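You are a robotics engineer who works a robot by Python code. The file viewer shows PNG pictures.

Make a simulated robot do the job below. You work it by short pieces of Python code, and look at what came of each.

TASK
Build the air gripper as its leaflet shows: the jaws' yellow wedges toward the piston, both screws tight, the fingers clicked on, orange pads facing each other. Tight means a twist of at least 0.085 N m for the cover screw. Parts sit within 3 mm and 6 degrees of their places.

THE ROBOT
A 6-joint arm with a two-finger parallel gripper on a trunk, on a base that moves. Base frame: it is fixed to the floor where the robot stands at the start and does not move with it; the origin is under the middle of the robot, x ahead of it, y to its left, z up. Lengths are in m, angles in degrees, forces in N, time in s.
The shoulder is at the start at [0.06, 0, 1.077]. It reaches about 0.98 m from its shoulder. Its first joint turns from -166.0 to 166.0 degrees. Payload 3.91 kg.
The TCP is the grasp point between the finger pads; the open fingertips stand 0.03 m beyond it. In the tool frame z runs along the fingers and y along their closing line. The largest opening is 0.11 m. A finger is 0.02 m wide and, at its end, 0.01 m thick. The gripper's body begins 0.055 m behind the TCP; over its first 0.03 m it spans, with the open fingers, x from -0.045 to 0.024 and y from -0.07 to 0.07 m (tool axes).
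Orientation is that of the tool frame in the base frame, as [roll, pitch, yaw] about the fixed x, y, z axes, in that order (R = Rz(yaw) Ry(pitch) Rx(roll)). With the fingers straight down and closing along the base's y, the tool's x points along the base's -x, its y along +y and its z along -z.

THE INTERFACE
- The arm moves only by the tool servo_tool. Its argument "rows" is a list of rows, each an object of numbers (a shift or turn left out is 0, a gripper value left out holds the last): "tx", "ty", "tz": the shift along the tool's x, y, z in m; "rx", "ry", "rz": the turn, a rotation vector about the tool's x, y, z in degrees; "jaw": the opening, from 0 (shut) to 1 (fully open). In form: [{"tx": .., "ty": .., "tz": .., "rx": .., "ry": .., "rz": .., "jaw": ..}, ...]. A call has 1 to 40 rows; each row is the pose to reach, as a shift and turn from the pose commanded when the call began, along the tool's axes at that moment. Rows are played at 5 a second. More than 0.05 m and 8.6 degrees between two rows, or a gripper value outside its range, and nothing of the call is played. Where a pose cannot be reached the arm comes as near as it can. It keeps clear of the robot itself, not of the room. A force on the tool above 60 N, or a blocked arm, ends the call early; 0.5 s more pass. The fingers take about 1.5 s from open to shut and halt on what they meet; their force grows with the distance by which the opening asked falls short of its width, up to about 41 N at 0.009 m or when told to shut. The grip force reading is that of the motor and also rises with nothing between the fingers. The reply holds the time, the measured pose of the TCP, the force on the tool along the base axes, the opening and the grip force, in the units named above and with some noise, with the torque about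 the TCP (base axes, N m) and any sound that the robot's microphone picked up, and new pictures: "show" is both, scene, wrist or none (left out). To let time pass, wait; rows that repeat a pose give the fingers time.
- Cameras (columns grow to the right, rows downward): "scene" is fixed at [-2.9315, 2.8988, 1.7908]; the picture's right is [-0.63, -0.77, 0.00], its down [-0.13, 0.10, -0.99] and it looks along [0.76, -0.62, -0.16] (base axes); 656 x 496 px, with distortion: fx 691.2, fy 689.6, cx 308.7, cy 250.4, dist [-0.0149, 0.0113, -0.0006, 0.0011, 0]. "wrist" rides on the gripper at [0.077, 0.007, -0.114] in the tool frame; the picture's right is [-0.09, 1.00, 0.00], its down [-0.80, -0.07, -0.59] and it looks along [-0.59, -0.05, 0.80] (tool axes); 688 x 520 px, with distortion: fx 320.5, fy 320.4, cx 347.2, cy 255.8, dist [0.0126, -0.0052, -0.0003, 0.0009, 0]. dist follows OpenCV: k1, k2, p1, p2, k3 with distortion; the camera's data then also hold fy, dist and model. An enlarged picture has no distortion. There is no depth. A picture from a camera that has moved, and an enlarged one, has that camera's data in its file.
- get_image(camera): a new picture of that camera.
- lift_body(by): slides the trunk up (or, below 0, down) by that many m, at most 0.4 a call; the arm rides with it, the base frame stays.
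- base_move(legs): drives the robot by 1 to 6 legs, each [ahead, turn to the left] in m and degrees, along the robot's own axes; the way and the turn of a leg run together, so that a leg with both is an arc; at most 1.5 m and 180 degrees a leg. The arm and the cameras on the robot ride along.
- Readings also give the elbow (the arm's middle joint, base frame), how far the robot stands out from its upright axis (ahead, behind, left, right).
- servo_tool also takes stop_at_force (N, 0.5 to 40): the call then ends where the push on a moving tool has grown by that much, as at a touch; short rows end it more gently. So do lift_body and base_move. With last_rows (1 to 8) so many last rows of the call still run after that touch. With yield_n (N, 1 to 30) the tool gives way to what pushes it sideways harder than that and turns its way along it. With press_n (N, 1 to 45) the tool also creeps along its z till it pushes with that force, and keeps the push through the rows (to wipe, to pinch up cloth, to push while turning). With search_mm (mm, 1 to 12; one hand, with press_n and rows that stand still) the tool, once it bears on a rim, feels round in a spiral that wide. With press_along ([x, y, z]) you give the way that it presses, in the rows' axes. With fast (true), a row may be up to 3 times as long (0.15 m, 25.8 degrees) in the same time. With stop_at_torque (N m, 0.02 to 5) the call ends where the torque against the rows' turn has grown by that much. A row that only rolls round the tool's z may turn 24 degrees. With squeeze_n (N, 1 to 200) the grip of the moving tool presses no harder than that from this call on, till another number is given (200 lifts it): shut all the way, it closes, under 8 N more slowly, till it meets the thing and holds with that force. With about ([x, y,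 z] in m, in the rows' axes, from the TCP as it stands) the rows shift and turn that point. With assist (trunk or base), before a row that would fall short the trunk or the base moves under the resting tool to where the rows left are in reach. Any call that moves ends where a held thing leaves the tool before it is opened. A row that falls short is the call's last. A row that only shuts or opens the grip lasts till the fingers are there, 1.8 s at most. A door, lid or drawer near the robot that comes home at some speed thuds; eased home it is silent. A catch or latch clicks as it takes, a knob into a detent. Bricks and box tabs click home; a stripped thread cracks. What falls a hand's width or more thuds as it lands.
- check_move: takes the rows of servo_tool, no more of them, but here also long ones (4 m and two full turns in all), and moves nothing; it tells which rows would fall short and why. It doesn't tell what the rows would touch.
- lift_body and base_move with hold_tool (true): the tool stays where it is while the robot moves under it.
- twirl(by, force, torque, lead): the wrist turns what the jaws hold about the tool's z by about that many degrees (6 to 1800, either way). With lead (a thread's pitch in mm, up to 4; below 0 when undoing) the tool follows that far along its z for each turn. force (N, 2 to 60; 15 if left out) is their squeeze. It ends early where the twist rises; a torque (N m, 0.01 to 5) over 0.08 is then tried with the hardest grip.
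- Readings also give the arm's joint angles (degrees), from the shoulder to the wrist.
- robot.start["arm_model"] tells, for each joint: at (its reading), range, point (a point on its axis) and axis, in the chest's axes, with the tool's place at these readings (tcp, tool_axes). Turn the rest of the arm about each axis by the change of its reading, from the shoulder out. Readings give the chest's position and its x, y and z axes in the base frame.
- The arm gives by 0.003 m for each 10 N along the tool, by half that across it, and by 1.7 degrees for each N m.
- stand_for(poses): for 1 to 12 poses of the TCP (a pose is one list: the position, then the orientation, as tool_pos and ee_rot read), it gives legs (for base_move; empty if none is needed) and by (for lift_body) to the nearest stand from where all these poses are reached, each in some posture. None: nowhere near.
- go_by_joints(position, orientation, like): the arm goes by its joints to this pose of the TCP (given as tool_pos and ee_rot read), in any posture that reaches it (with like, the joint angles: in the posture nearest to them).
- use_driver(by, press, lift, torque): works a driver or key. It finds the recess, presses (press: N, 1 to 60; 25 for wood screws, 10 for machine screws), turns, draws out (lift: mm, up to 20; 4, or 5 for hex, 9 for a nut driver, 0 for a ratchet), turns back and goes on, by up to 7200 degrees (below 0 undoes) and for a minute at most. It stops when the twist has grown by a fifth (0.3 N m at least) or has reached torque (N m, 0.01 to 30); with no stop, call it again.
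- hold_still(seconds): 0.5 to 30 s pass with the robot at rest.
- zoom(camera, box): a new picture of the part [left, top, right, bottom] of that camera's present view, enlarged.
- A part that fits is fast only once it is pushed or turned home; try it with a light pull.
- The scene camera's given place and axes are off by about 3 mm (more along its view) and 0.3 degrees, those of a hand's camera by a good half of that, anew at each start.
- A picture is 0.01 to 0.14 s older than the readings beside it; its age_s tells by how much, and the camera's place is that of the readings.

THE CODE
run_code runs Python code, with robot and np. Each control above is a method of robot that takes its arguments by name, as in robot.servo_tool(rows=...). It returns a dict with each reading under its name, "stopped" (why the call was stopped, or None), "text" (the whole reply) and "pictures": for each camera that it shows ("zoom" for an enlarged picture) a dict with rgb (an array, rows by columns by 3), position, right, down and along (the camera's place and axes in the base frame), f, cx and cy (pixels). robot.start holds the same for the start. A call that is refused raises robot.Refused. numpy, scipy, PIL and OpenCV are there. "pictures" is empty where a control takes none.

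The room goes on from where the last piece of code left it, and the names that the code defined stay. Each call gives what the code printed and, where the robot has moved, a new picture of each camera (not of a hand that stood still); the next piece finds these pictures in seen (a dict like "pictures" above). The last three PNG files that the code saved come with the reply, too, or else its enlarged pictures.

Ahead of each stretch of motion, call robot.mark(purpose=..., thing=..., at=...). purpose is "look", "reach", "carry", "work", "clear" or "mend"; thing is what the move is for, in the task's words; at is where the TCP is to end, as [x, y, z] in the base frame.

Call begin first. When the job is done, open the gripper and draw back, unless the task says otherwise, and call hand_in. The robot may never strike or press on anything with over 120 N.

Request:
begin()

```text
The code runs in /workdir/runs/start0.
time_s: 0.0
tool_pos: [0.2877, -0.2283, 1.1505]
ee_rot: [180.0, 0.0, 180.0]
wrist_force: [0.7, -0.3, -0.3]
wrist_torque: [-0.04, 0.01, 0.01]
opening: 0.11
finger_force: 0.1
joint angles: [44.8, -9.6, 0.0, 124.4, 0.0, 65.2, -44.8]
elbow: [0.0355, 0.0209, 1.4772]
trunk travel left (down, up): [-0.502, 0.108]
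robot x, y, heading: [-0.0023, 0.003, -0.2]
stands out: [0.344, 0.26, 0.263, 0.297]
chest position: [0.0005, 0.0015, 1.0775]
chest axes: [[1.0, 0.0, 0.0], [0.0, 1.0, 0.0], [0.0, 0.0, 1.0]]
at 0 s; pictures: scene, wrist
```

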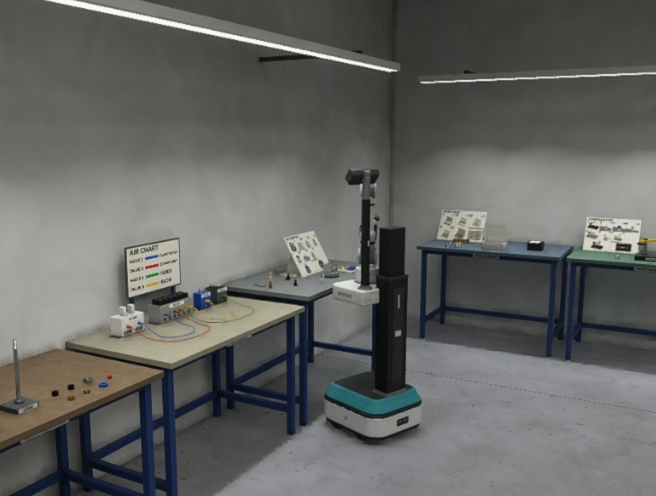

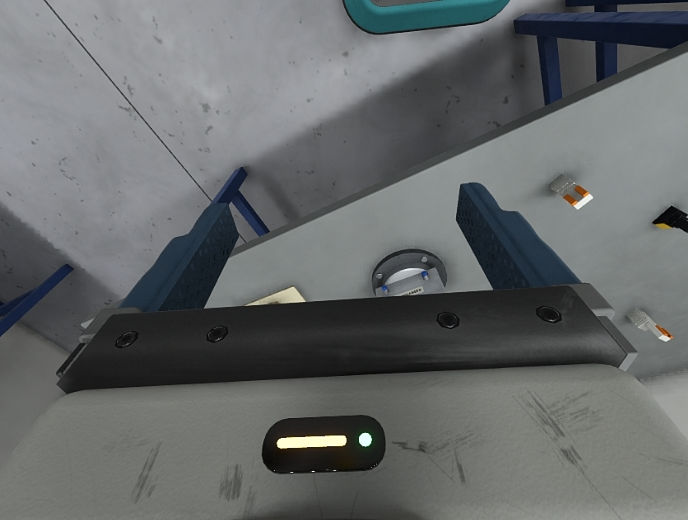

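```python
import json
print({k:v for k,v in robot.start.items() if k not in('pictures',)})
for c,p in robot.start['pictures'].items():
    print(c,{k:(v if k!='rgb' else v.shape) for k,v in p.items()})
r=robot.zoom(camera='scene',box=[255,215,375,305])
r=robot.zoom(camera='scene',box=[275,225,340,280])
```

```text
{'stopped': None, 'text': 'time_s: 0.0\ntool_pos: [0.2877, -0.2283, 1.1505]\nee_rot: [180.0, 0.0, 180.0]\nwrist_force: [0.7, -0.3, -0.3]\nwrist_torque: [-0.04, 0.01, 0.01]\nopening: 0.11\nfinger_force: 0.1\njoint angles: [44.8, -9.6, 0.0, 124.4, 0.0, 65.2, -44.8]\nelbow: [0.0355, 0.0209, 1.4772]\ntrunk travel left (down, up): [-0.502, 0.108]\nrobot x, y, heading: [-0.0023, 0.003, -0.2]\nstands out: [0.344, 0.26, 0.263, 0.297]\nchest position: [0.0005, 0.0015, 1.0775]\nchest axes: [[1.0, 0.0, 0.0], [0.0, 1.0, 0.0], [0.0, 0.0, 1.0]]', 'time_s': 0.0, 'tool_pos': [0.2877, -0.2283, 1.1505], 'ee_rot': [180.0, 0.0, 180.0], 'wrist_force': [0.7, -0.3, -0.3], 'wrist_torque': [-0.04, 0.01, 0.01], 'opening': 0.11, 'finger_force': 0.1, 'joint angles': [44.8, -9.6, 0.0, 124.4, 0.0, 65.2, -44.8], 'elbow': [0.0355, 0.0209, 1.4772], 'trunk travel left (down, up)': [-0.502, 0.108], 'robot x, y, heading': [-0.0023, 0.003, -0.2], 'stands out': [0.344, 0.26, 0.263, 0.297], 'chest position': [0.0005, 0.0015, 1.0775], 'chest axes': [[1.0, 0.0, 0.0], [0.0, 1.0, 0.0], [0.0, 0.0, 1.0]], 'arm_model': {'at': [44.81, -9.64, 0.0, 124.44, 0.0, 65.19, -44.8], 'range': [[-164.0, 164.0], [-84.0, 118.0], [0.0, 0.0], [2.0, 147.0], [-164.0, 164.0], [-115.0, 115.0], [-172.0, 172.0]], 'point': [[0.06, 0.0, -0.1598], [0.06, 0.0, 0.0002], [0.0457, 0.0141, 0.1185], [0.0389, 0.0209, 0.4008], [0.1264, -0.066, 0.3855], [0.2885, -0.2269, 0.2799], [0.2885, -0.227, 0.2099]], 'axis': [[0.0, 0.0, -1.0], [0.7047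, 0.7095, 0.0], [0.0, 0.0, 0.0], [0.7047, 0.7095, 0.0], [0.644, -0.6397, -0.4196], [0.7047, 0.7095, 0.0], [0.0, 0.0, -1.0]], 'slides': [False, False, False, False, False, False, False], 'tcp': [0.2885, -0.227, 0.0749], 'tool_axes': [[-1.0, 0.0001, 0.0], [0.0001, 1.0, 0.0], [0.0, 0.0, -1.0]]}}
scene {'position': array([-2.9315,  2.8988,  1.7908]), 'right': array([-0.6327, -0.7744,  0.    ]), 'down': array([-0.1266,  0.1035, -0.9865]), 'along': array([ 0.764 , -0.6242, -0.1635]), 'f': 691.2, 'cx': 308.7, 'cy': 250.4, 'fy': 689.6, 'dist': array([-0.0149,  0.0113, -0.0006,  0.0011,  0.    ]), 'model': 'radial', 'age_s': 0.114, 'rgb': (496, 656, 3)}
wrist {'position': array([ 0.2124, -0.2209,  1.2658]), 'right': array([ 8.87e-02,  9.96e-01, -9.00e-04]), 'down': array([ 0.8008, -0.0707,  0.5947]), 'along': array([ 0.5923, -0.0534, -0.8039]), 'f': 320.5, 'cx': 347.2, 'cy': 255.8, 'fy': 320.4, 'dist': array([ 0.0126, -0.0052, -0.0003,  0.0009,  0.    ]), 'model': 'radial', 'age_s': 0.116, 'rgb': (520, 688, 3)}
at 0 s; pictures: 002_zoom.png, 003_zoom.png
```

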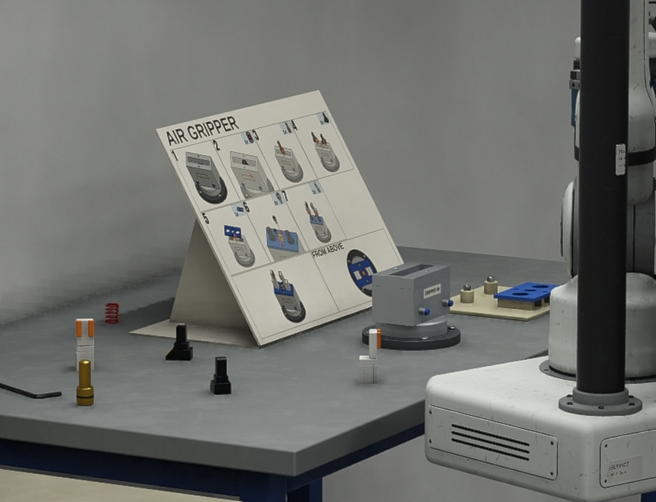

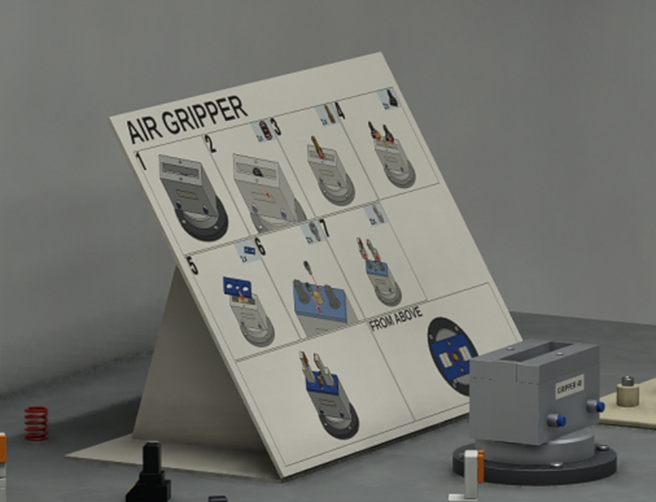

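```python
r=robot.zoom(camera='scene',box=[225,255,305,305])
r=robot.zoom(camera='scene',box=[305,250,365,295])
r=robot.zoom(camera='wrist',box=[344,100,688,360])
```

```text
at 0 s; pictures: 004_zoom.png, 005_zoom.png, 006_zoom.png
```

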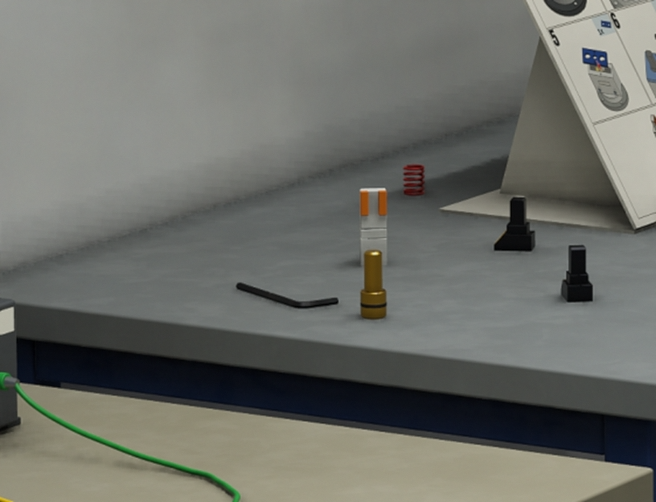

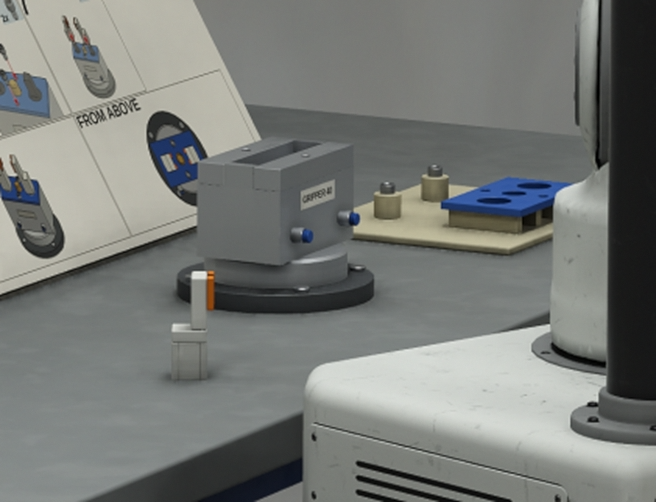

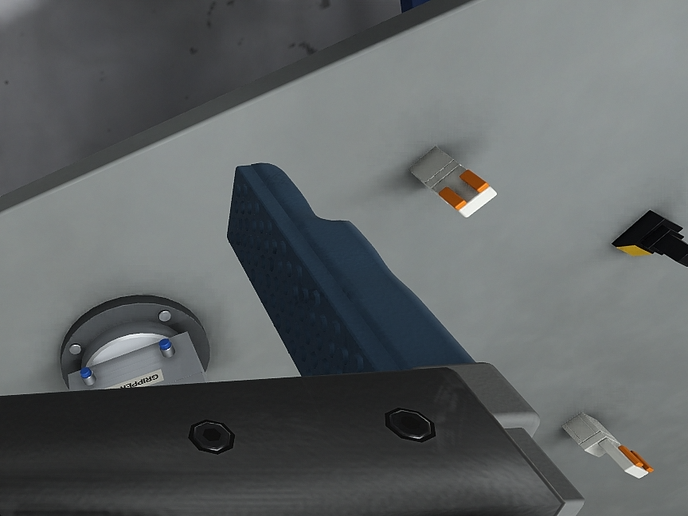

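```python
import cv2
from scipy.spatial.transform import Rotation as Rot
from PIL import Image
np.set_printoptions(precision=4,suppress=True)
def ray(p,u,v):
    fy=p.get('fy',p['f'])
    if p.get('dist') is not None:
        K=np.array([[p['f'],0,p['cx']],[0,fy,p['cy']],[0,0,1]])
        x,y=cv2.undistortPoints(np.array([[[u,v]]],float),K,np.array(p['dist'],float))[0,0]
    else:
        x,y=(u-p['cx'])/p['f'],(v-p['cy'])/fy
    d=np.array(p['along'])+x*np.array(p['right'])+y*np.array(p['down'])
    return np.array(p['position']),d/np.linalg.norm(d)
def proj(p,X):
    d=np.array(X)-np.array(p['position'])
    c=np.array([d@p['right'],d@p['down'],d@p['along']])
    x,y=c[0]/c[2],c[1]/c[2]
    if p.get('dist') is not None:
        k1,k2,p1,p2,k3=p['dist'];r2=x*x+y*y;s=1+k1*r2+k2*r2*r2+k3*r2**3
        x,y=x*s+2*p1*x*y+p2*(r2+2*x*x),y*s+p1*(r2+2*y*y)+2*p2*x*y
    return np.array([p['cx']+p['f']*x,p['cy']+p.get('fy',p['f'])*y])
def onz(p,u,v,z):
    o,d=ray(p,u,v);return o+d*(z-o[2])/d[2]
def tri(*obs):
    A=np.zeros((3,3));b=np.zeros(3);R=[ray(*o) for o in obs]
    for o,d in R:
        M=np.eye(3)-np.outer(d,d);A+=M;b+=M@o
    X=np.linalg.solve(A,b)
    return X,[round(float(np.linalg.norm(np.cross(X-o,d))),4) for o,d in R]
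z1=robot.zoom(camera='scene',box=[225,255,305,305])['pictures']['zoom']
z2=robot.zoom(camera='scene',box=[305,250,365,295])['pictures']['zoom']
z3=robot.zoom(camera='wrist',box=[344,100,688,360])['pictures']['zoom']
print({k:(v if k!='rgb' else v.shape) for k,v in z1.items()})
print('finger A top',tri((z2,199,273),(z3,479,203)))
print('finger A bottom',tri((z2,189,378),(z3,430,163)))
print('finger B top',tri((z1,374,189),(z3,638,472)))
print('port',tri((z2,308,236),(z3,166,346)),tri((z2,356,219),(z3,86,374)))
```

```text
{'position': array([-2.9315,  2.8988,  1.7908]), 'right': array([-0.6327, -0.7744,  0.    ]), 'down': array([-0.1266,  0.1035, -0.9865]), 'along': array([ 0.764 , -0.6242, -0.1635]), 'f': 5661.7, 'cx': 686.0, 'cy': 7.5, 'age_s': 0.114, 'rgb': (502, 656, 3)}
finger A top (array([0.4155, 0.0474, 0.9071]), [0.0052, 0.0052])
finger A bottom (array([0.4183, 0.0521, 0.8429]), [0.0045, 0.0045])
finger B top (array([0.6885, 0.2684, 0.9077]), [0.0057, 0.0057])
port (array([ 0.5275, -0.1354,  0.8901]), [0.0064, 0.0064]) (array([ 0.5515, -0.1963,  0.8895]), [0.0063, 0.0063])
at 0 s; pictures: 007_zoom.png, 008_zoom.png, 009_zoom.png
```

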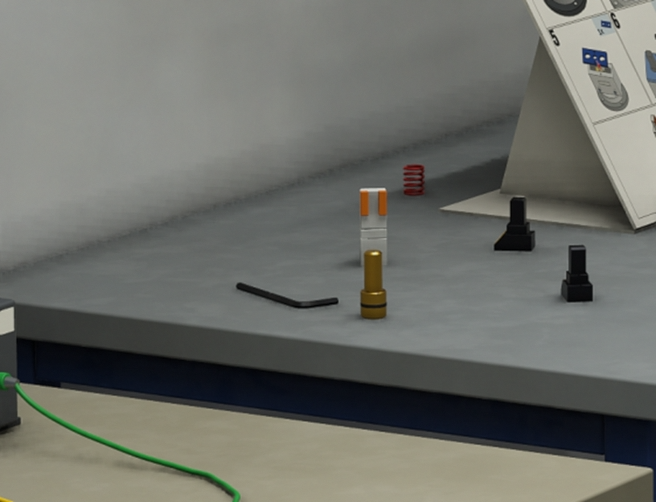

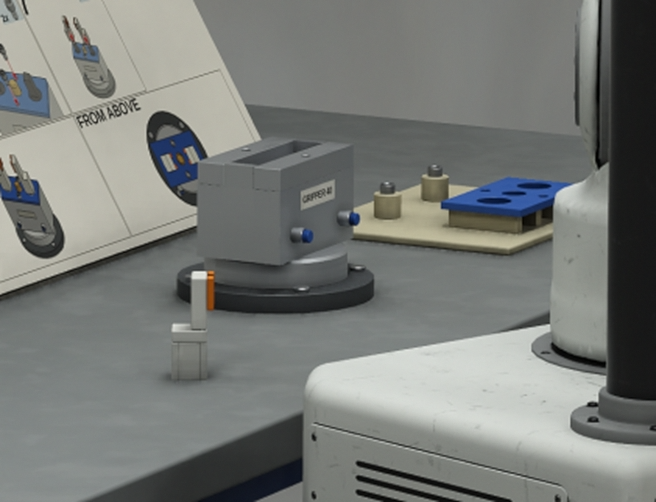

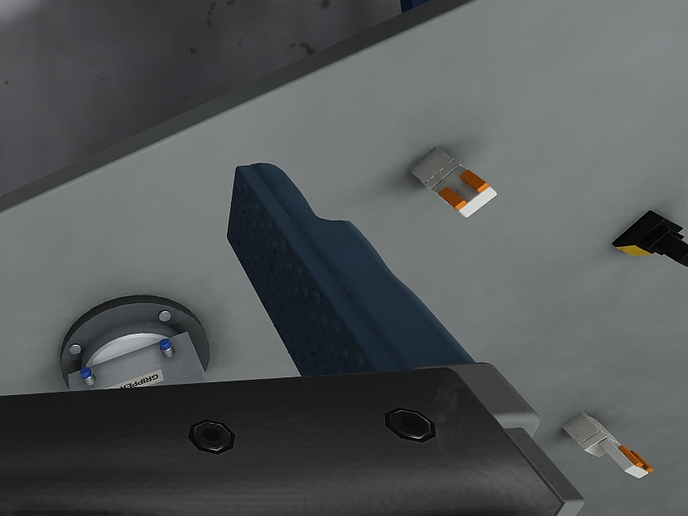

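```python
w0=robot.start['pictures']['wrist']; s0=robot.start['pictures']['scene']
z0=robot.zoom(camera='scene',box=[255,215,375,305])['pictures']['zoom']
for zt in (0.83,0.845,0.86):
    print(zt,'fA',onz(z2,189,378,zt),onz(z3,430,163,zt),'fB',onz(z1,374,264,zt),onz(z3,578,428,zt))
    print(' jaw',onz(z1,577,299,zt),onz(z3,645,232,zt),'base',onz(z2,276,294,zt),onz(z3,135,362,zt))
zt=0.845
for n,(p,u,v) in dict(spring=(z1,414,194),piston=(z1,373,316),jaw1=(z1,577,299),jaw2=(z1,518,248),keyA=(z1,238,288),keyB=(z1,301,306),keyC=(z1,337,303),leafL=(z0,260,346),leafback=(z0,130,333),scr1=(z2,387,219),scr2=(z2,435,202),cover=(z2,500,226),tblcorner=(z0,297,452),edge=(z1,20,305)).items():
    print(n,onz(p,u,v,zt))
print([onz(w0,u,v,zt) for u,v in [(235,256),(450,159),(686,49)]])
```

```text
0.83 fA [0.4511 0.0197 0.83  ] [0.4289 0.0647 0.83  ] fB [0.7288 0.2367 0.83  ] [0.7281 0.2933 0.83  ]
 jaw [0.5194 0.1909 0.83  ] [0.5027 0.2488 0.83  ] base [ 0.6078 -0.1858  0.83  ] [ 0.6029 -0.1439  0.83  ]
0.845 fA [0.3983 0.0646 0.845 ] [0.4214 0.0549 0.845 ] fB [0.6716 0.2783 0.845 ] [0.7103 0.2756 0.845 ]
 jaw [0.4655 0.2331 0.845 ] [0.4927 0.2326 0.845 ] base [ 0.5525 -0.1376  0.845 ] [ 0.5895 -0.1465  0.845 ]
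0.86 fA [0.3455 0.1096 0.86  ] [0.414 0.045 0.86 ] fB [0.6145 0.3198 0.86  ] [0.6926 0.2579 0.86  ]
 jaw [0.4116 0.2754 0.86  ] [0.4827 0.2165 0.86  ] base [ 0.4972 -0.0894  0.86  ] [ 0.5761 -0.1492  0.86  ]
spring [0.8818 0.0826 0.845 ]
piston [0.5168 0.3923 0.845 ]
jaw1 [0.4655 0.2331 0.845 ]
jaw2 [0.6481 0.1507 0.845 ]
keyA [0.666  0.4147 0.845 ]
keyB [0.5809 0.4145 0.845 ]
keyC [0.5721 0.3865 0.845 ]
leafL [0.6458 0.0298 0.845 ]
leafback [0.8127 0.106  0.845 ]
scr1 [ 0.6913 -0.3547  0.845 ]
scr2 [ 0.7152 -0.4188  0.845 ]
cover [ 0.6269 -0.3958  0.845 ]
tblcorner [0.1747 0.3562 0.845 ]
edge [0.7218 0.5812 0.845 ]
[array([ 0.5067, -0.4315,  0.845 ]), array([ 0.3748, -0.0984,  0.845 ]), array([0.274 , 0.1461, 0.845 ])]
at 0 s; pictures: 010_zoom.png
```

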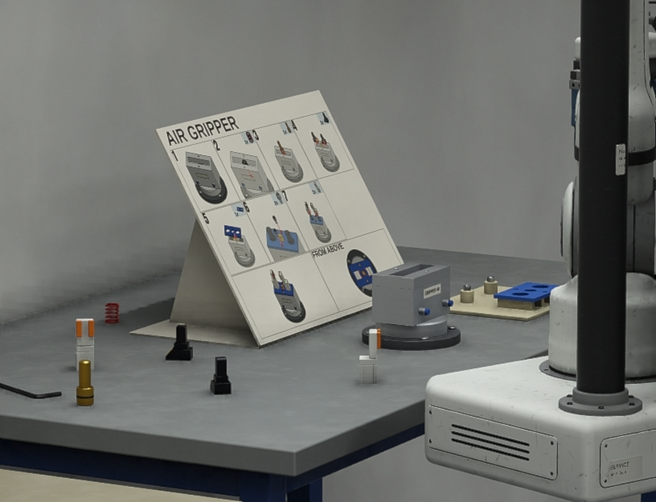

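```python
z4=robot.zoom(camera='scene',box=[270,240,440,460])['pictures']['zoom']
z5=robot.zoom(camera='scene',box=[320,160,420,320])['pictures']['zoom']
print([onz(w0,u,v,0) for u,v in [(244,169),(517,22),(70,267)]])
print([onz(w0,u,v,0.3) for u,v in [(345,2),(370,33),(480,25),(508,2)]])
P=[[0.91,0.07,0.875],[0.54,0.39,0.89],[0.495,0.235,0.89],[0.42,0.055,0.89],[0.71,0.28,0.89],[0.65,-0.40,0.89],[0.74,-0.43,0.89],[0.595,-0.145,0.97],[0.595,-0.145,1.05]]
r=robot.stand_for(poses=[p+[180,0,180] for p in P]);print(r['text'])
for p in P:
    print(p,robot.stand_for(poses=[p+[180,0,180]])['text'])
```

```text
[array([ 0.6681, -0.6863,  0.    ]), array([0.2733, 0.3127, 0.    ]), array([ 1.0925, -1.6994,  0.    ])]
[array([ 0.1831, -0.2248,  0.3   ]), array([ 0.248 , -0.1688,  0.3   ]), array([0.2566, 0.0982, 0.3   ]), array([0.2181, 0.1566, 0.3   ])]
legs: [[0.0, -26.6], [0.3354, 0.0], [0.0, 41.6]]
by: -0.2
[0.91, 0.07, 0.875] legs: [[0.3, 0.0]]
by: -0.2
[0.54, 0.39, 0.89] legs: []
by: 0.0
[0.495, 0.235, 0.89] legs: []
by: 0.0
[0.42, 0.055, 0.89] legs: []
by: 0.0
[0.71, 0.28, 0.89] legs: [[0.15, 0.0]]
by: 0.1
[0.65, -0.4, 0.89] legs: [[0.0, -45.0], [0.1061, 0.0], [0.0, 45.0]]
by: 0.0
[0.74, -0.43, 0.89] legs: [[0.0, -45.0], [0.2121, 0.0], [0.0, 45.0]]
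by: 0.1
[0.595, -0.145, 0.97] legs: []
by: 0.0
[0.595, -0.145, 1.05] legs: []
by: 0.0
at 0 s; pictures: scene, wrist, 011_zoom.png, 012_zoom.png
```

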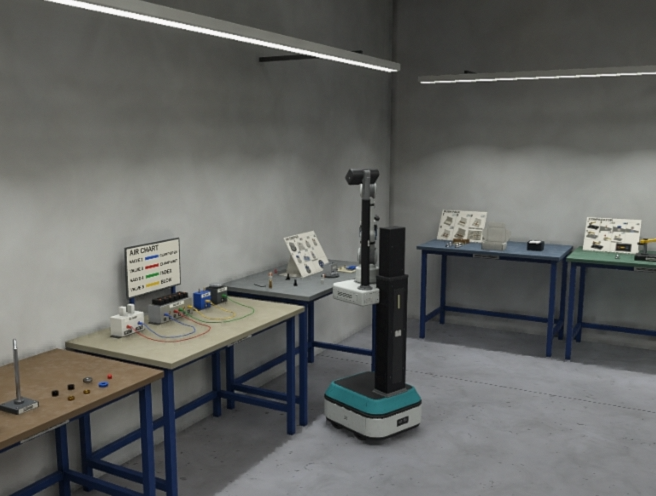

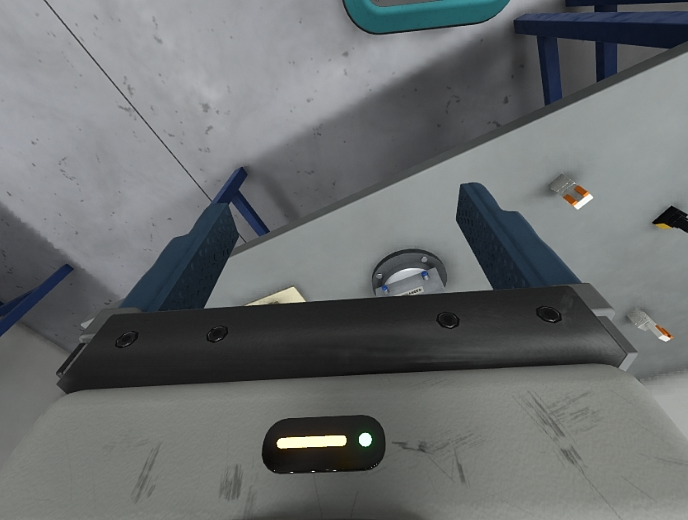

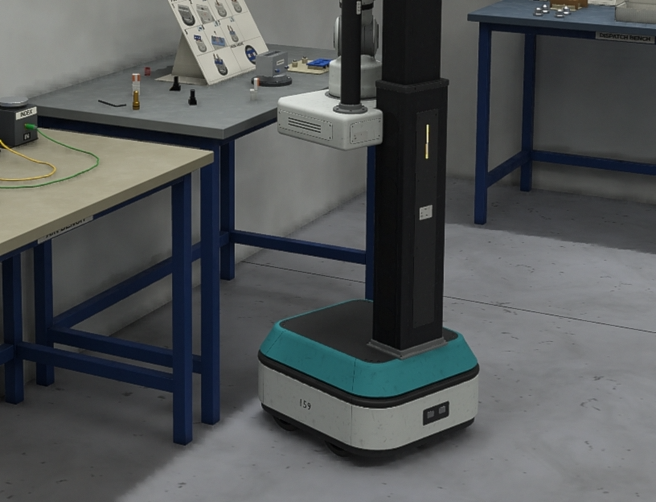

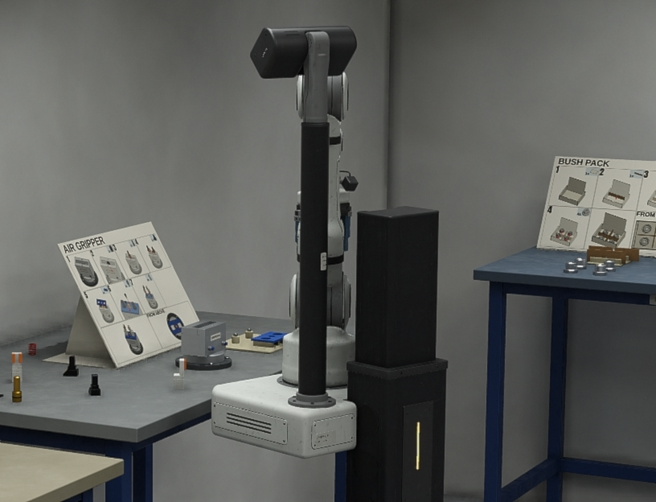

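```python
def onplane(p,u,v,n,c):
    o,d=ray(p,u,v);n=np.array(n,float);return o+d*(c-o@n)/(d@n)
for uv in [(213,431),(213,402),(300,457),(300,425),(313,400),(262,50)]:
    print(uv,onplane(z5,*uv,[0,1,0],0.263),onplane(z5,*uv,[0,1,0],0.2))
print('front right',onz(z5,283,372,0.917),onz(z5,222,386,0.917),onz(z5,355,404,0.917),onz(z5,312,401,0.917),onz(z5,320,379,0.917))
AM=robot.start['arm_model']
IDX=[0,1,3,4,5,6]
def fk(q,full=False):
    R=np.eye(3);t=np.zeros(3);pts=[]
    for i in range(7):
        a=np.array(AM['axis'][i],float);p=np.array(AM['point'][i])
        pts.append(R@p+t)
        if np.linalg.norm(a)<.5: continue
        Ri=Rot.from_rotvec(a/np.linalg.norm(a)*np.radians(q[i]-AM['at'][i])).as_matrix()
        t=t+R@(p-Ri@p);R=R@Ri
    P=R@np.array(AM['tcp'])+t;RR=R@np.array(AM['tool_axes']).T
    return (P,RR,pts) if full else (P,RR)
print(fk([0,0,0,0,0,0,0],True))
print(fk([0,60,0,2,0,90,0],True))
print(fk([0,60,0,30,0,90,0],True))
```

```text
(213, 431) [0.065  0.263  0.8464] [0.1366 0.2    0.8239]
(213, 402) [0.0655 0.263  0.9025] [0.1371 0.2    0.8812]
(300, 457) [-0.1734  0.263   0.842 ] [-0.1075  0.2     0.8193]
(300, 425) [-0.1723  0.263   0.9011] [-0.1064  0.2     0.8798]
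(313, 400) [-0.2051  0.263   0.9528] [-0.1399  0.2     0.9328]
(262, 50) [-0.0618  0.263   1.5698] [0.0068 0.2    1.5645]
front right [0.1341 0.0185 0.917 ] [0.1118 0.1995 0.917 ] [-0.1624  0.1139  0.917 ] [-0.0936  0.1578  0.917 ] [0.0395 0.0084 0.917 ]
(array([ 0.06  , -0.    ,  0.9751]), array([[ 1.    , -0.0001,  0.0002],
       [ 0.0001,  1.    ,  0.    ],
       [-0.0002,  0.    ,  1.    ]]), [array([ 0.06  ,  0.    , -0.1598]), array([0.06  , 0.    , 0.0002]), array([ 0.06  , -0.0001,  0.1202]), array([ 0.0978, -0.    ,  0.4001]), array([ 0.06  , -0.    ,  0.5185]), array([0.06  , 0.    , 0.7701]), array([ 0.06  , -0.    ,  0.8401])])
(array([0.8305, 0.    , 0.1935]), array([[-0.883 , -0.0001,  0.4693],
       [-0.0001,  1.    ,  0.    ],
       [-0.4693,  0.    , -0.883 ]]), [array([ 0.06  ,  0.    , -0.1598]), array([0.06  , 0.    , 0.0002]), array([ 0.1639, -0.0001,  0.0602]), array([ 0.4252, -0.    ,  0.1674]), array([0.512 , 0.    , 0.2564]), array([0.7342, 0.0001, 0.3745]), array([0.7671, 0.    , 0.3127])])
(array([0.7953, 0.    , 0.0002]), array([[-1.    , -0.0001, -0.0002],
       [-0.0001,  1.    , -0.    ],
       [ 0.0002, -0.    , -1.    ]]), [array([ 0.06  ,  0.    , -0.1598]), array([0.06  , 0.    , 0.0002]), array([ 0.1639, -0.0001,  0.0602]), array([ 0.4252, -0.    ,  0.1674]), array([0.5436, 0.    , 0.2053]), array([0.7952, 0.0001, 0.2052]), array([0.7953, 0.    , 0.1352])])
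at 0 s; pictures: none, as the robot has not moved
```

```python
for i in range(5):
    r=robot.get_image(camera='wrist');p=r['pictures']['wrist']
    print(p['position'],p['right'],p['along'],p['age_s'])
print(r.keys(),r['text'])
print([m for m in dir(robot) if not m.startswith('_')])
print(robot.check_move(rows=[{'tx':-0.2}])['text'])
```

```text
[ 0.2124 -0.2209  1.2658] [ 0.0887  0.996  -0.0009] [ 0.5923 -0.0534 -0.8039] 0.116
[ 0.2124 -0.2209  1.2658] [ 0.0887  0.996  -0.0009] [ 0.5923 -0.0534 -0.8039] 0.116
[ 0.2124 -0.2209  1.2658] [ 0.0887  0.996  -0.0009] [ 0.5923 -0.0534 -0.8039] 0.116
[ 0.2124 -0.2209  1.2658] [ 0.0887  0.996  -0.0009] [ 0.5923 -0.0534 -0.8039] 0.116
[ 0.2124 -0.2209  1.2658] [ 0.0887  0.996  -0.0009] [ 0.5923 -0.0534 -0.8039] 0.116
dict_keys(['stopped', 'text', 'taken', 'pictures']) taken
['Refused', 'start']
every row is in reach
at 0 s; pictures: scene, wrist
```

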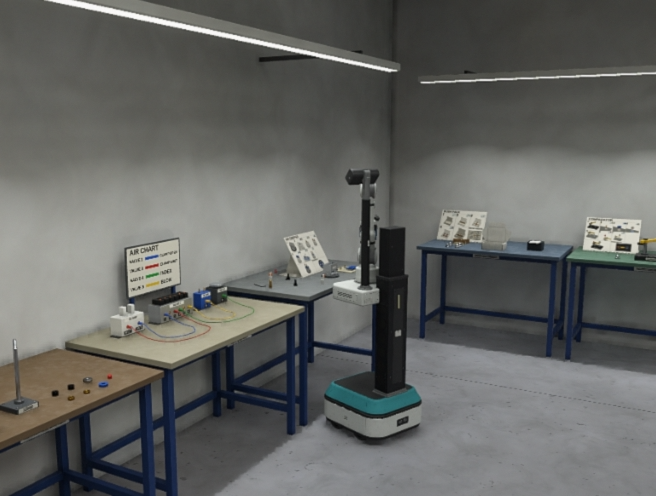

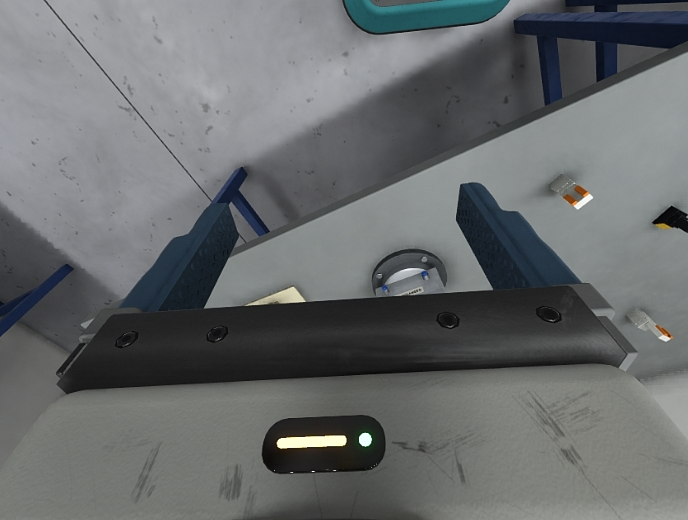

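```python
from scipy.spatial.transform import Slerp
from scipy.optimize import least_squares
R0=np.diag([-1.,1,-1])
def Rz(a): return Rot.from_euler('z',a,degrees=True).as_matrix()
def RD(psi,tilt=0,roll=0):
    # psi: heading of tool -x; tilt>0: fingers point toward heading
    return Rz(psi)@Rot.from_euler('y',-tilt,degrees=True).as_matrix()@Rot.from_euler('x',roll,degrees=True).as_matrix()@R0
S=dict(p=np.array([0.2885,-0.227,1.152]),R=R0.copy(),jaw=1.0,last=robot.start)
CAMP=R0.T@(w0['position']-S['p']); CAMR=R0.T@np.array([w0['right'],w0['down'],w0['along']]).T
U,_,Vt=np.linalg.svd(CAMR);CAMR=U@Vt
def camat(p,R):
    c=dict(w0);M=R@CAMR;c.update(position=np.array(p)+R@CAMP,right=M[:,0],down=M[:,1],along=M[:,2]);return c
def tool_from_cam(c):
    M=np.array([c['right'],c['down'],c['along']]).T;U,_,Vt=np.linalg.svd(M);R=U@Vt@CAMR.T
    return np.array(c['position'])-R@CAMP,R
def ik(p,R,base=(0,0,0),zc=1.077,q0=None):
    B=Rz(base[2]);pl=B.T@(np.array(p)-[base[0],base[1],zc]);Rl=B.T@R
    if q0 is None:
        j1=-np.degrees(np.arctan2(pl[1],pl[0]-.06));psi=np.degrees(np.arctan2(-Rl[1,0],-Rl[0,0]))
        q0=[j1,30,0,80,0,70,np.clip((-psi-j1+180)%360-180,-170,170)]
    def f(x):
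        q=np.zeros(7);q[IDX]=x;P,RR=fk(q)
        return np.r_[(P-pl)*1000,np.degrees(Rot.from_matrix(RR@Rl.T).as_rotvec())*5]
    rg=np.array(AM['range'])[IDX]
    s=least_squares(f,np.clip(np.array(q0,float)[IDX],rg[:,0]+.1,rg[:,1]-.1),bounds=(rg[:,0],rg[:,1]))
    q=np.zeros(7);q[IDX]=s.x
    return q.round(1),round(float(np.linalg.norm(s.fun)),2)
pts=dict(body=[.595,-.145,.93],lBL=[.67,.02,.84],lBR=[.79,-.28,.84],lTL=[.80,.07,1.06],lTR=[.92,-.23,1.06],spring=[.91,.07,.85],piston=[.54,.39,.86],jaw1=[.495,.235,.86],jaw2=[.67,.145,.86],fA=[.42,.055,.86],fB=[.71,.28,.86],cover=[.65,-.4,.86],scr=[.74,-.43,.86])
c=camat([0.52,-0.17,1.17],RD(15,28))
for k,v in pts.items(): print(k,proj(c,v).round())
print(ik([0.52,-0.17,1.17],RD(15,28)))
print('leaf top', onplane(z0,157,129,[-.374,.927,0],-0.214))
```

```text
body [349.  60.]
lBL [453.  89.]
lBR [238. 132.]
lTL [470. 273.]
lTR [265. 295.]
spring [421. 200.]
piston [789.  47.]
jaw1 [738. -24.]
jaw2 [537. 110.]
fA [ 672. -199.]
fB [593. 141.]
cover [102.  31.]
scr [110. 100.]
(array([ 28. ,   3.8,   0. , 111.3,  26.1,  46.7, -58. ]), 0.0)
leaf top [0.782  0.0846 1.1063]
at 0 s; pictures: none, as the robot has not moved
```

```python
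def mkrows(wps,v=0.2,w=38,hold=0,smooth=0.06):
    # wps: list of (p,R,jaw or None); one flowing eased path
    P=[S['p']]+[np.array(x[0],float) for x in wps];Rs=[S['R']]+[x[1] for x in wps]
    J=[S['jaw']]
    for x in wps: J.append(J[-1] if len(x)<3 or x[2] is None else x[2])
    T=[0]
    for i in range(len(wps)):
        d=np.linalg.norm(P[i+1]-P[i]);a=np.degrees(Rot.from_matrix(Rs[i].T@Rs[i+1]).magnitude())
        vi=wps[i][3] if len(wps[i])>3 else v
        T.append(T[-1]+max(d/vi,a/w,1e-3))
    T=np.array(T);ta=min(0.4,T[-1]);n=max(1,int(np.ceil((T[-1]+ta)/0.2)))
    tt=np.arange(1,n+1)/n*(T[-1]+ta)
    s=np.where(tt<ta,tt**2/(2*ta),np.where(tt>T[-1],T[-1]-(T[-1]+ta-tt)**2/(2*ta),tt-ta/2));s=np.clip(s,0,T[-1]);s[-1]=T[-1]
    sl=Slerp(T,Rot.from_matrix(Rs));P=np.array(P);rows=[]
    for si in s:
        h=min(smooth,si,T[-1]-si)
        p=np.mean([[np.interp(x,T,P[:,k]) for k in range(3)] for x in np.linspace(si-h,si+h,7)],0)
        d=S['R'].T@(p-S['p']);rv=np.degrees(Rot.from_matrix(S['R'].T@sl(si).as_matrix()).as_rotvec())
        row=dict(zip(['tx','ty','tz','rx','ry','rz'],map(float,np.r_[d,rv])))
        if max(J)-min(J)>1e-6: row['jaw']=float(np.interp(si,T,J))
        rows.append(row)
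    rows+=[dict(rows[-1])]*hold
    return rows,P[-1],Rs[-1],J[-1]
def cam(): return robot.get_image(camera='wrist')['pictures']['wrist']
def psi_of(R): return np.degrees(np.arctan2(-R[1,0],-R[0,0]))
def rep(r,full=False):
    S['last']=r
    p,R=tool_from_cam(cam());S['pm'],S['Rm']=p,R
    if full: print(r['text'])
    else:
        print('t',r['time_s'],'stopped',r['stopped'],'pos',r['tool_pos'],'F',r['wrist_force'],'T',r['wrist_torque'],'open',r['opening'],'ff',r['finger_force'],'q',r['joint angles'])
        ex={k:v for k,v in r.items() if k not in robot.start}
        if ex: print('  ',ex)
    print('   cmd',S['p'],'cam-derived',p,'rot err',np.degrees(Rot.from_matrix(R@S['R'].T).as_rotvec()).round(2))
def move(wps,v=0.2,w=38,hold=0,smooth=0.15,**kw):
    rows,p,R,j=mkrows(wps,v,w,hold,smooth)
    assert len(rows)<=40,len(rows)
    c=robot.check_move(rows=rows)['text']
    if 'every row is in reach' not in c: raise RuntimeError(c)
    r=robot.servo_tool(rows=rows,**kw)
    S.update(p=p,R=R,jaw=j);rep(r)
    if r['stopped'] or 'press_n' in kw or 'yield_n' in kw: S['p']=S['pm'].copy()
    return r
def zoom(box,c='wrist'): return robot.zoom(camera=c,box=[float(x) for x in box])['pictures']['zoom']
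def save(a,name,flip=False):
    a=a['rgb'] if isinstance(a,dict) else a
    Image.fromarray(np.ascontiguousarray(a[::-1,::-1] if flip else a)).save(name)
robot.mark(purpose='look',thing='leaflet',at=[0.52,-0.15,1.18])
r=move([([0.52,-0.15,1.18],RD(18,33))])
w1=cam()
```

```text
t 2.3 stopped None pos [0.5193, -0.1501, 1.1801] F [-0.5, 0.8, 0.7] T [0.01, -0.01, 0.0] open 0.11 ff 0.0 q [27.5, 1.6, 0.0, 113.8, 32.8, 45.3, -64.9]
   {"joints allow a turn about the tool's z of": [230.0, -100.0]}
   cmd [ 0.52 -0.15  1.18] cam-derived [ 0.521  -0.1495  1.1799] rot err [0.01 0.23 0.04]
at 2 s; pictures: scene, wrist
```

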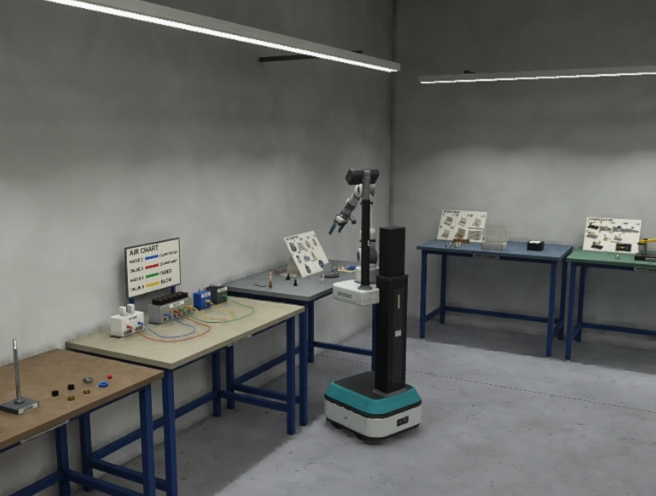

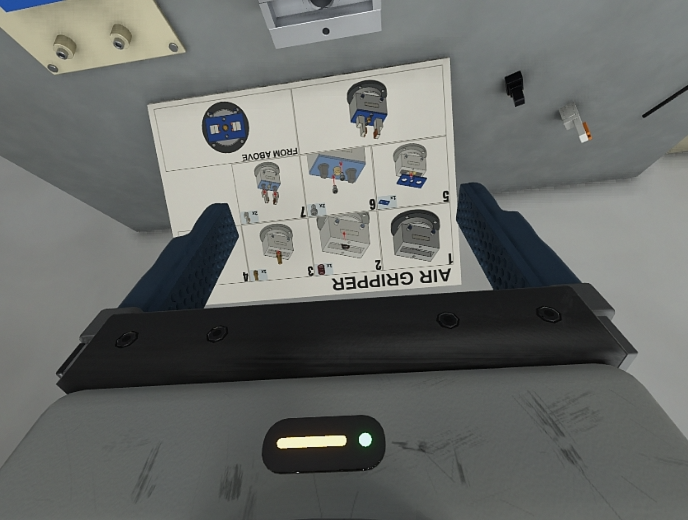

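```python
def grid(ims,n,flip=False):
    ims=[(i['rgb'] if isinstance(i,dict) else i) for i in ims]
    if flip: ims=[i[::-1,::-1] for i in ims]
    h=max(i.shape[0] for i in ims);w=max(i.shape[1] for i in ims)
    out=np.zeros((h*((len(ims)+n-1)//n),w*n,3),np.uint8)
    for k,i in enumerate(ims): out[k//n*h:k//n*h+i.shape[0],k%n*w:k%n*w+i.shape[1]]=i
    return out
def zc(u,v,w=100,c='wrist'):
    W,H=(688,520) if c=='wrist' else (656,496)
    h=w*H/W;u=np.clip(u,w/2,W-w/2);v=np.clip(v,h/2,H-h/2)
    return zoom([u-w/2,v-h/2,u+w/2,v+h/2],c)
L=[zc(415,238),zc(345,243),zc(276,250),zc(408,172),zc(338,182),zc(268,190),zc(368,110),zc(226,127)]
save(grid(L[:4],2,True),'a.png');save(grid(L[4:],2,True),'b.png')
L2=[zc(92,45,120),zc(322,30,140),zc(550,105,120),zc(640,100,120)]
save(grid(L2,2,True),'c.png')
```

```text
at 2 s; pictures: a.png, b.png, c.png
```

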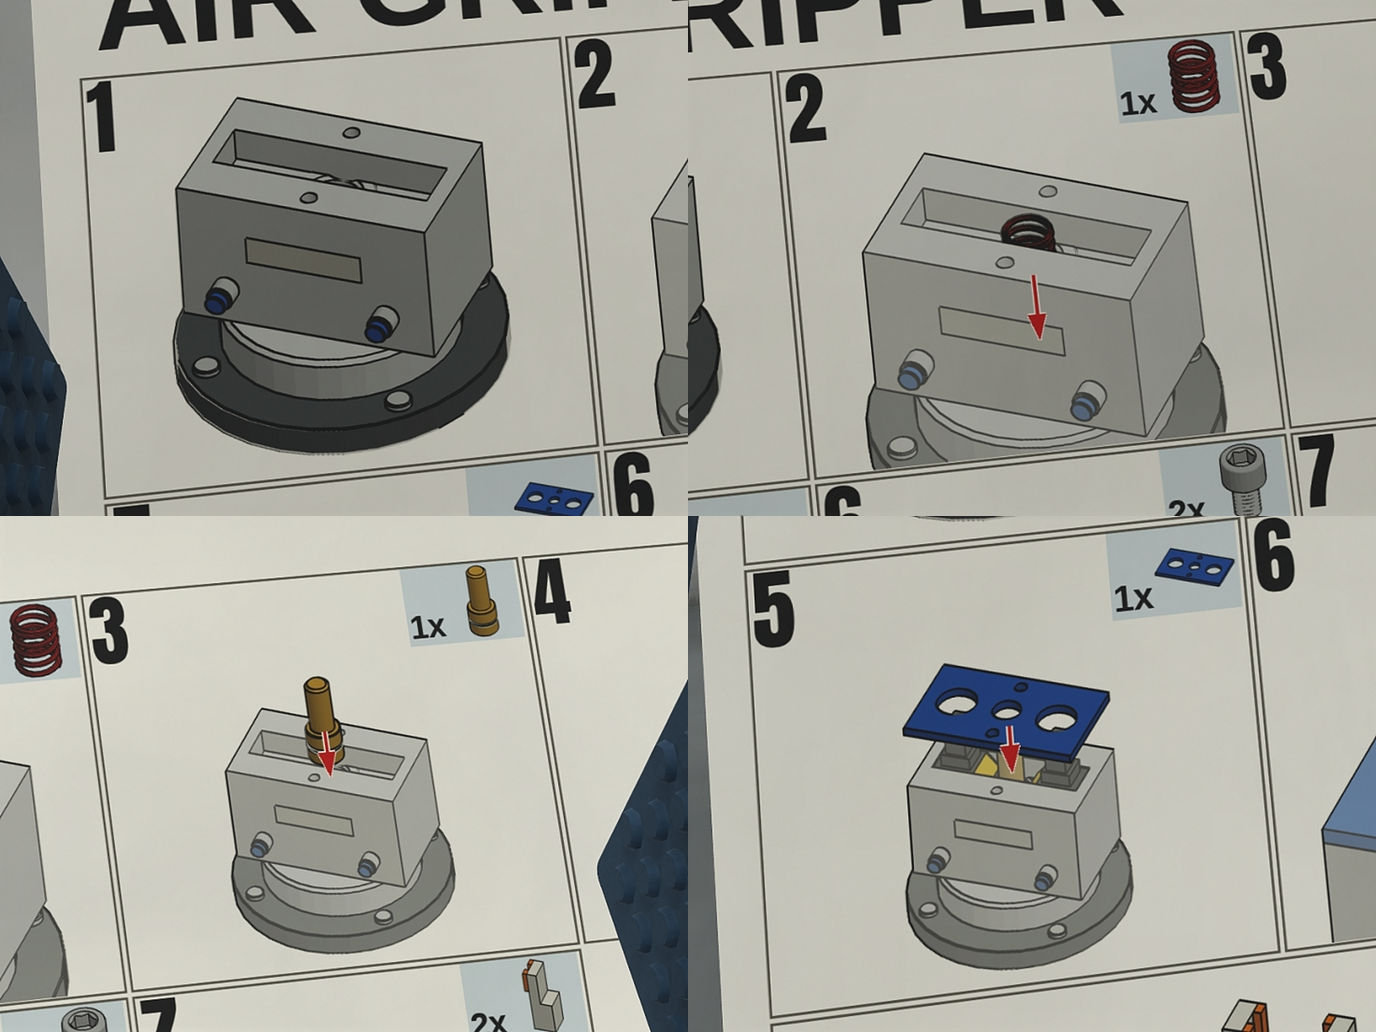

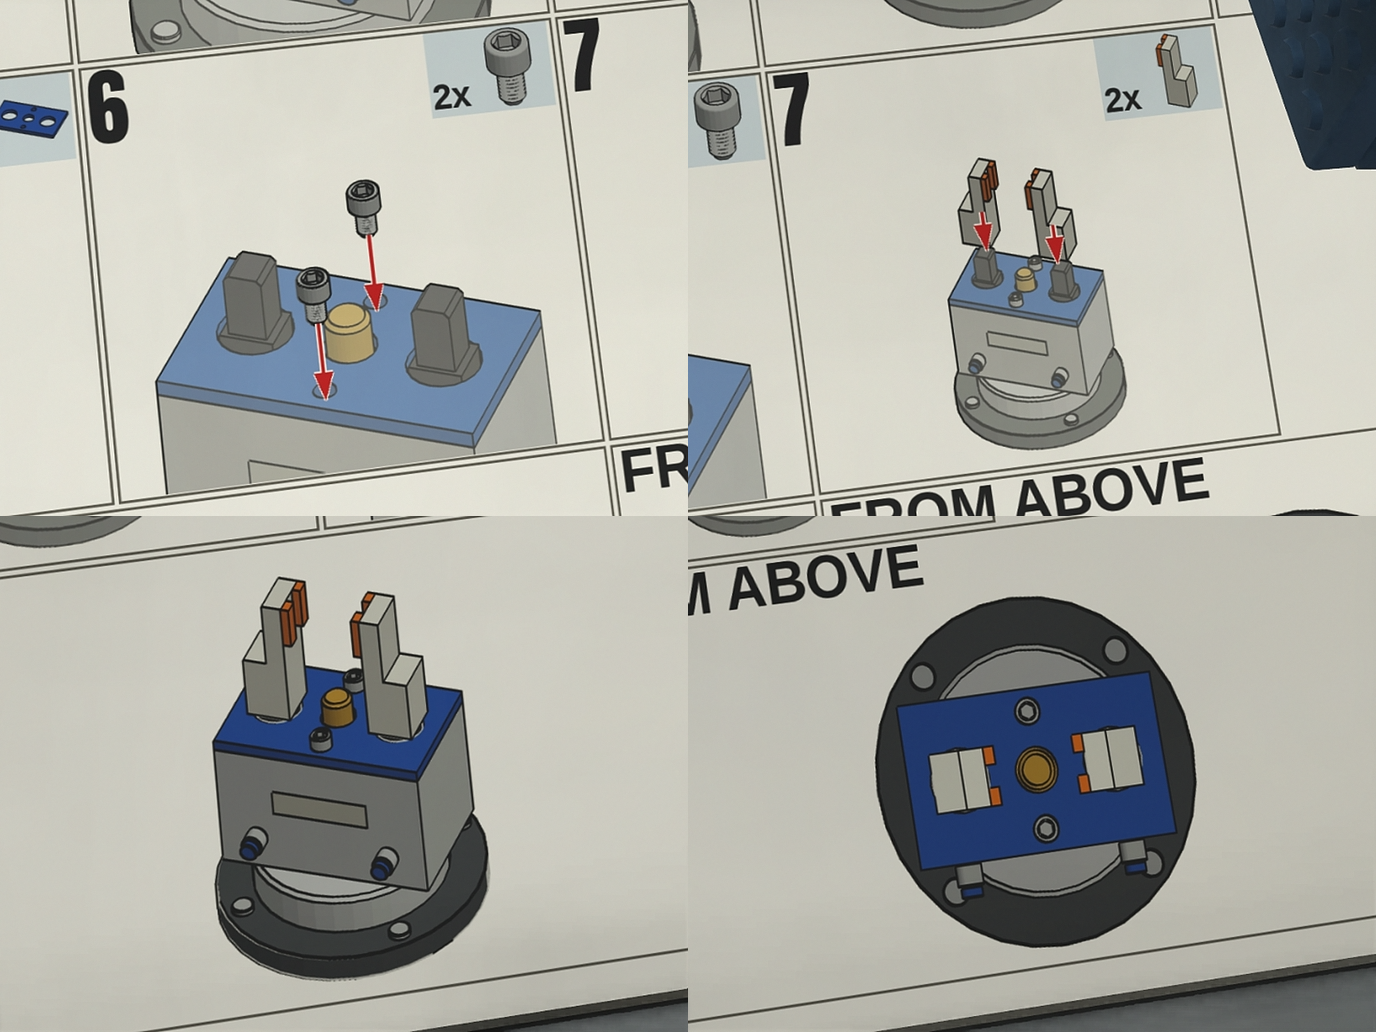

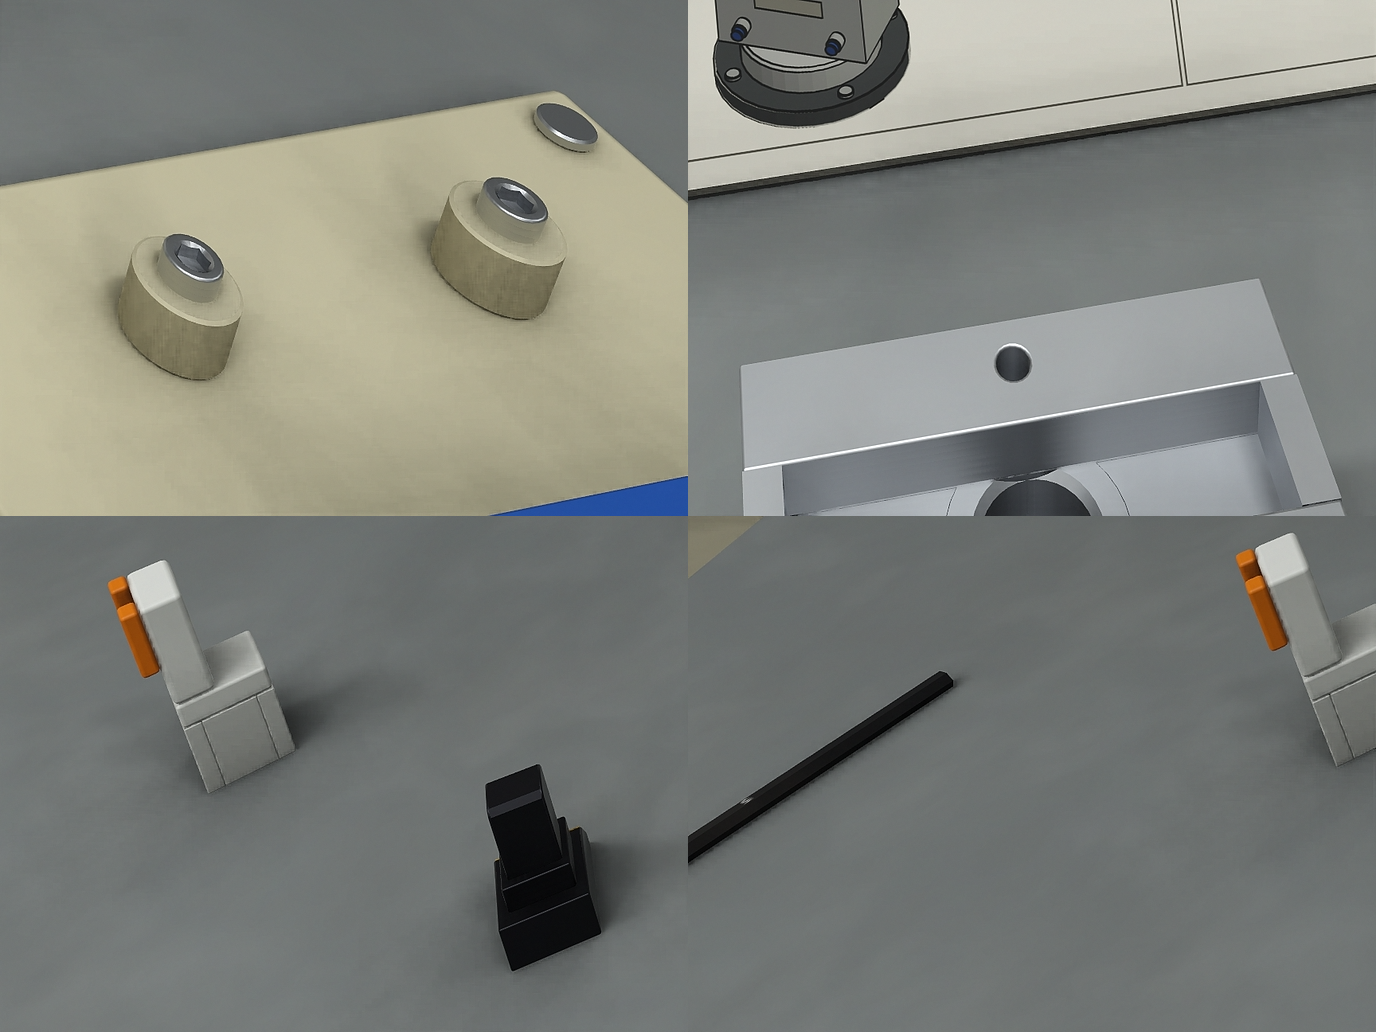

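```python
def uf(p,u,v):
    H,W=p['rgb'].shape[:2];return (p,W-1-(u%W),H-1-(v%H))
print(L2[2]['rgb'].shape)
X,e=tri(uf(L2[2],153,586),(z3,638,472));print('fB top',X,e,'scene pred',proj(z1,X),'seen',(374,189))
zt=0.84
print('leaf',onz(w1,450,58,zt),onz(w1,148,104,zt),tri((w1,461,284),(z0,157,129)))
print('body back corners',tri(uf(L2[1],742,366),(z2,199,161)),tri(uf(L2[1],1259,279),(z2,277,138)),tri(uf(L2[1],1013,363),(z2,246,149)))
print('screws',tri(uf(L2[0],194,258),(z2,387,184)),tri(uf(L2[0],515,200),(z2,435,166)))
print('jaw2 top',tri(uf(L2[2],514,783),(z1,518,198)))
zs=zoom([320,180,370,240],'scene')
```

```text
(516, 688, 3)
fB top [0.6919 0.2713 0.9124] [0.0006, 0.0006] scene pred [365.3974 176.4374] seen (374, 189)
leaf [0.6631 0.0433 0.84  ] [ 0.8215 -0.3647  0.84  ] (array([0.7856, 0.0835, 1.1119]), [0.0062, 0.0062])
body back corners (array([ 0.5829, -0.0935,  0.9336]), [0.006, 0.006]) (array([ 0.6199, -0.1881,  0.9321]), [0.0072, 0.0072]) (array([ 0.5949, -0.1428,  0.9331]), [0.0054, 0.0054])
screws (array([ 0.7047, -0.3609,  0.8668]), [0.0043, 0.0043]) (array([ 0.732 , -0.4283,  0.8664]), [0.0041, 0.0041])
jaw2 top (array([0.6662, 0.1417, 0.8878]), [0.0067, 0.0067])
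at 2 s; pictures: 048_zoom.png
```

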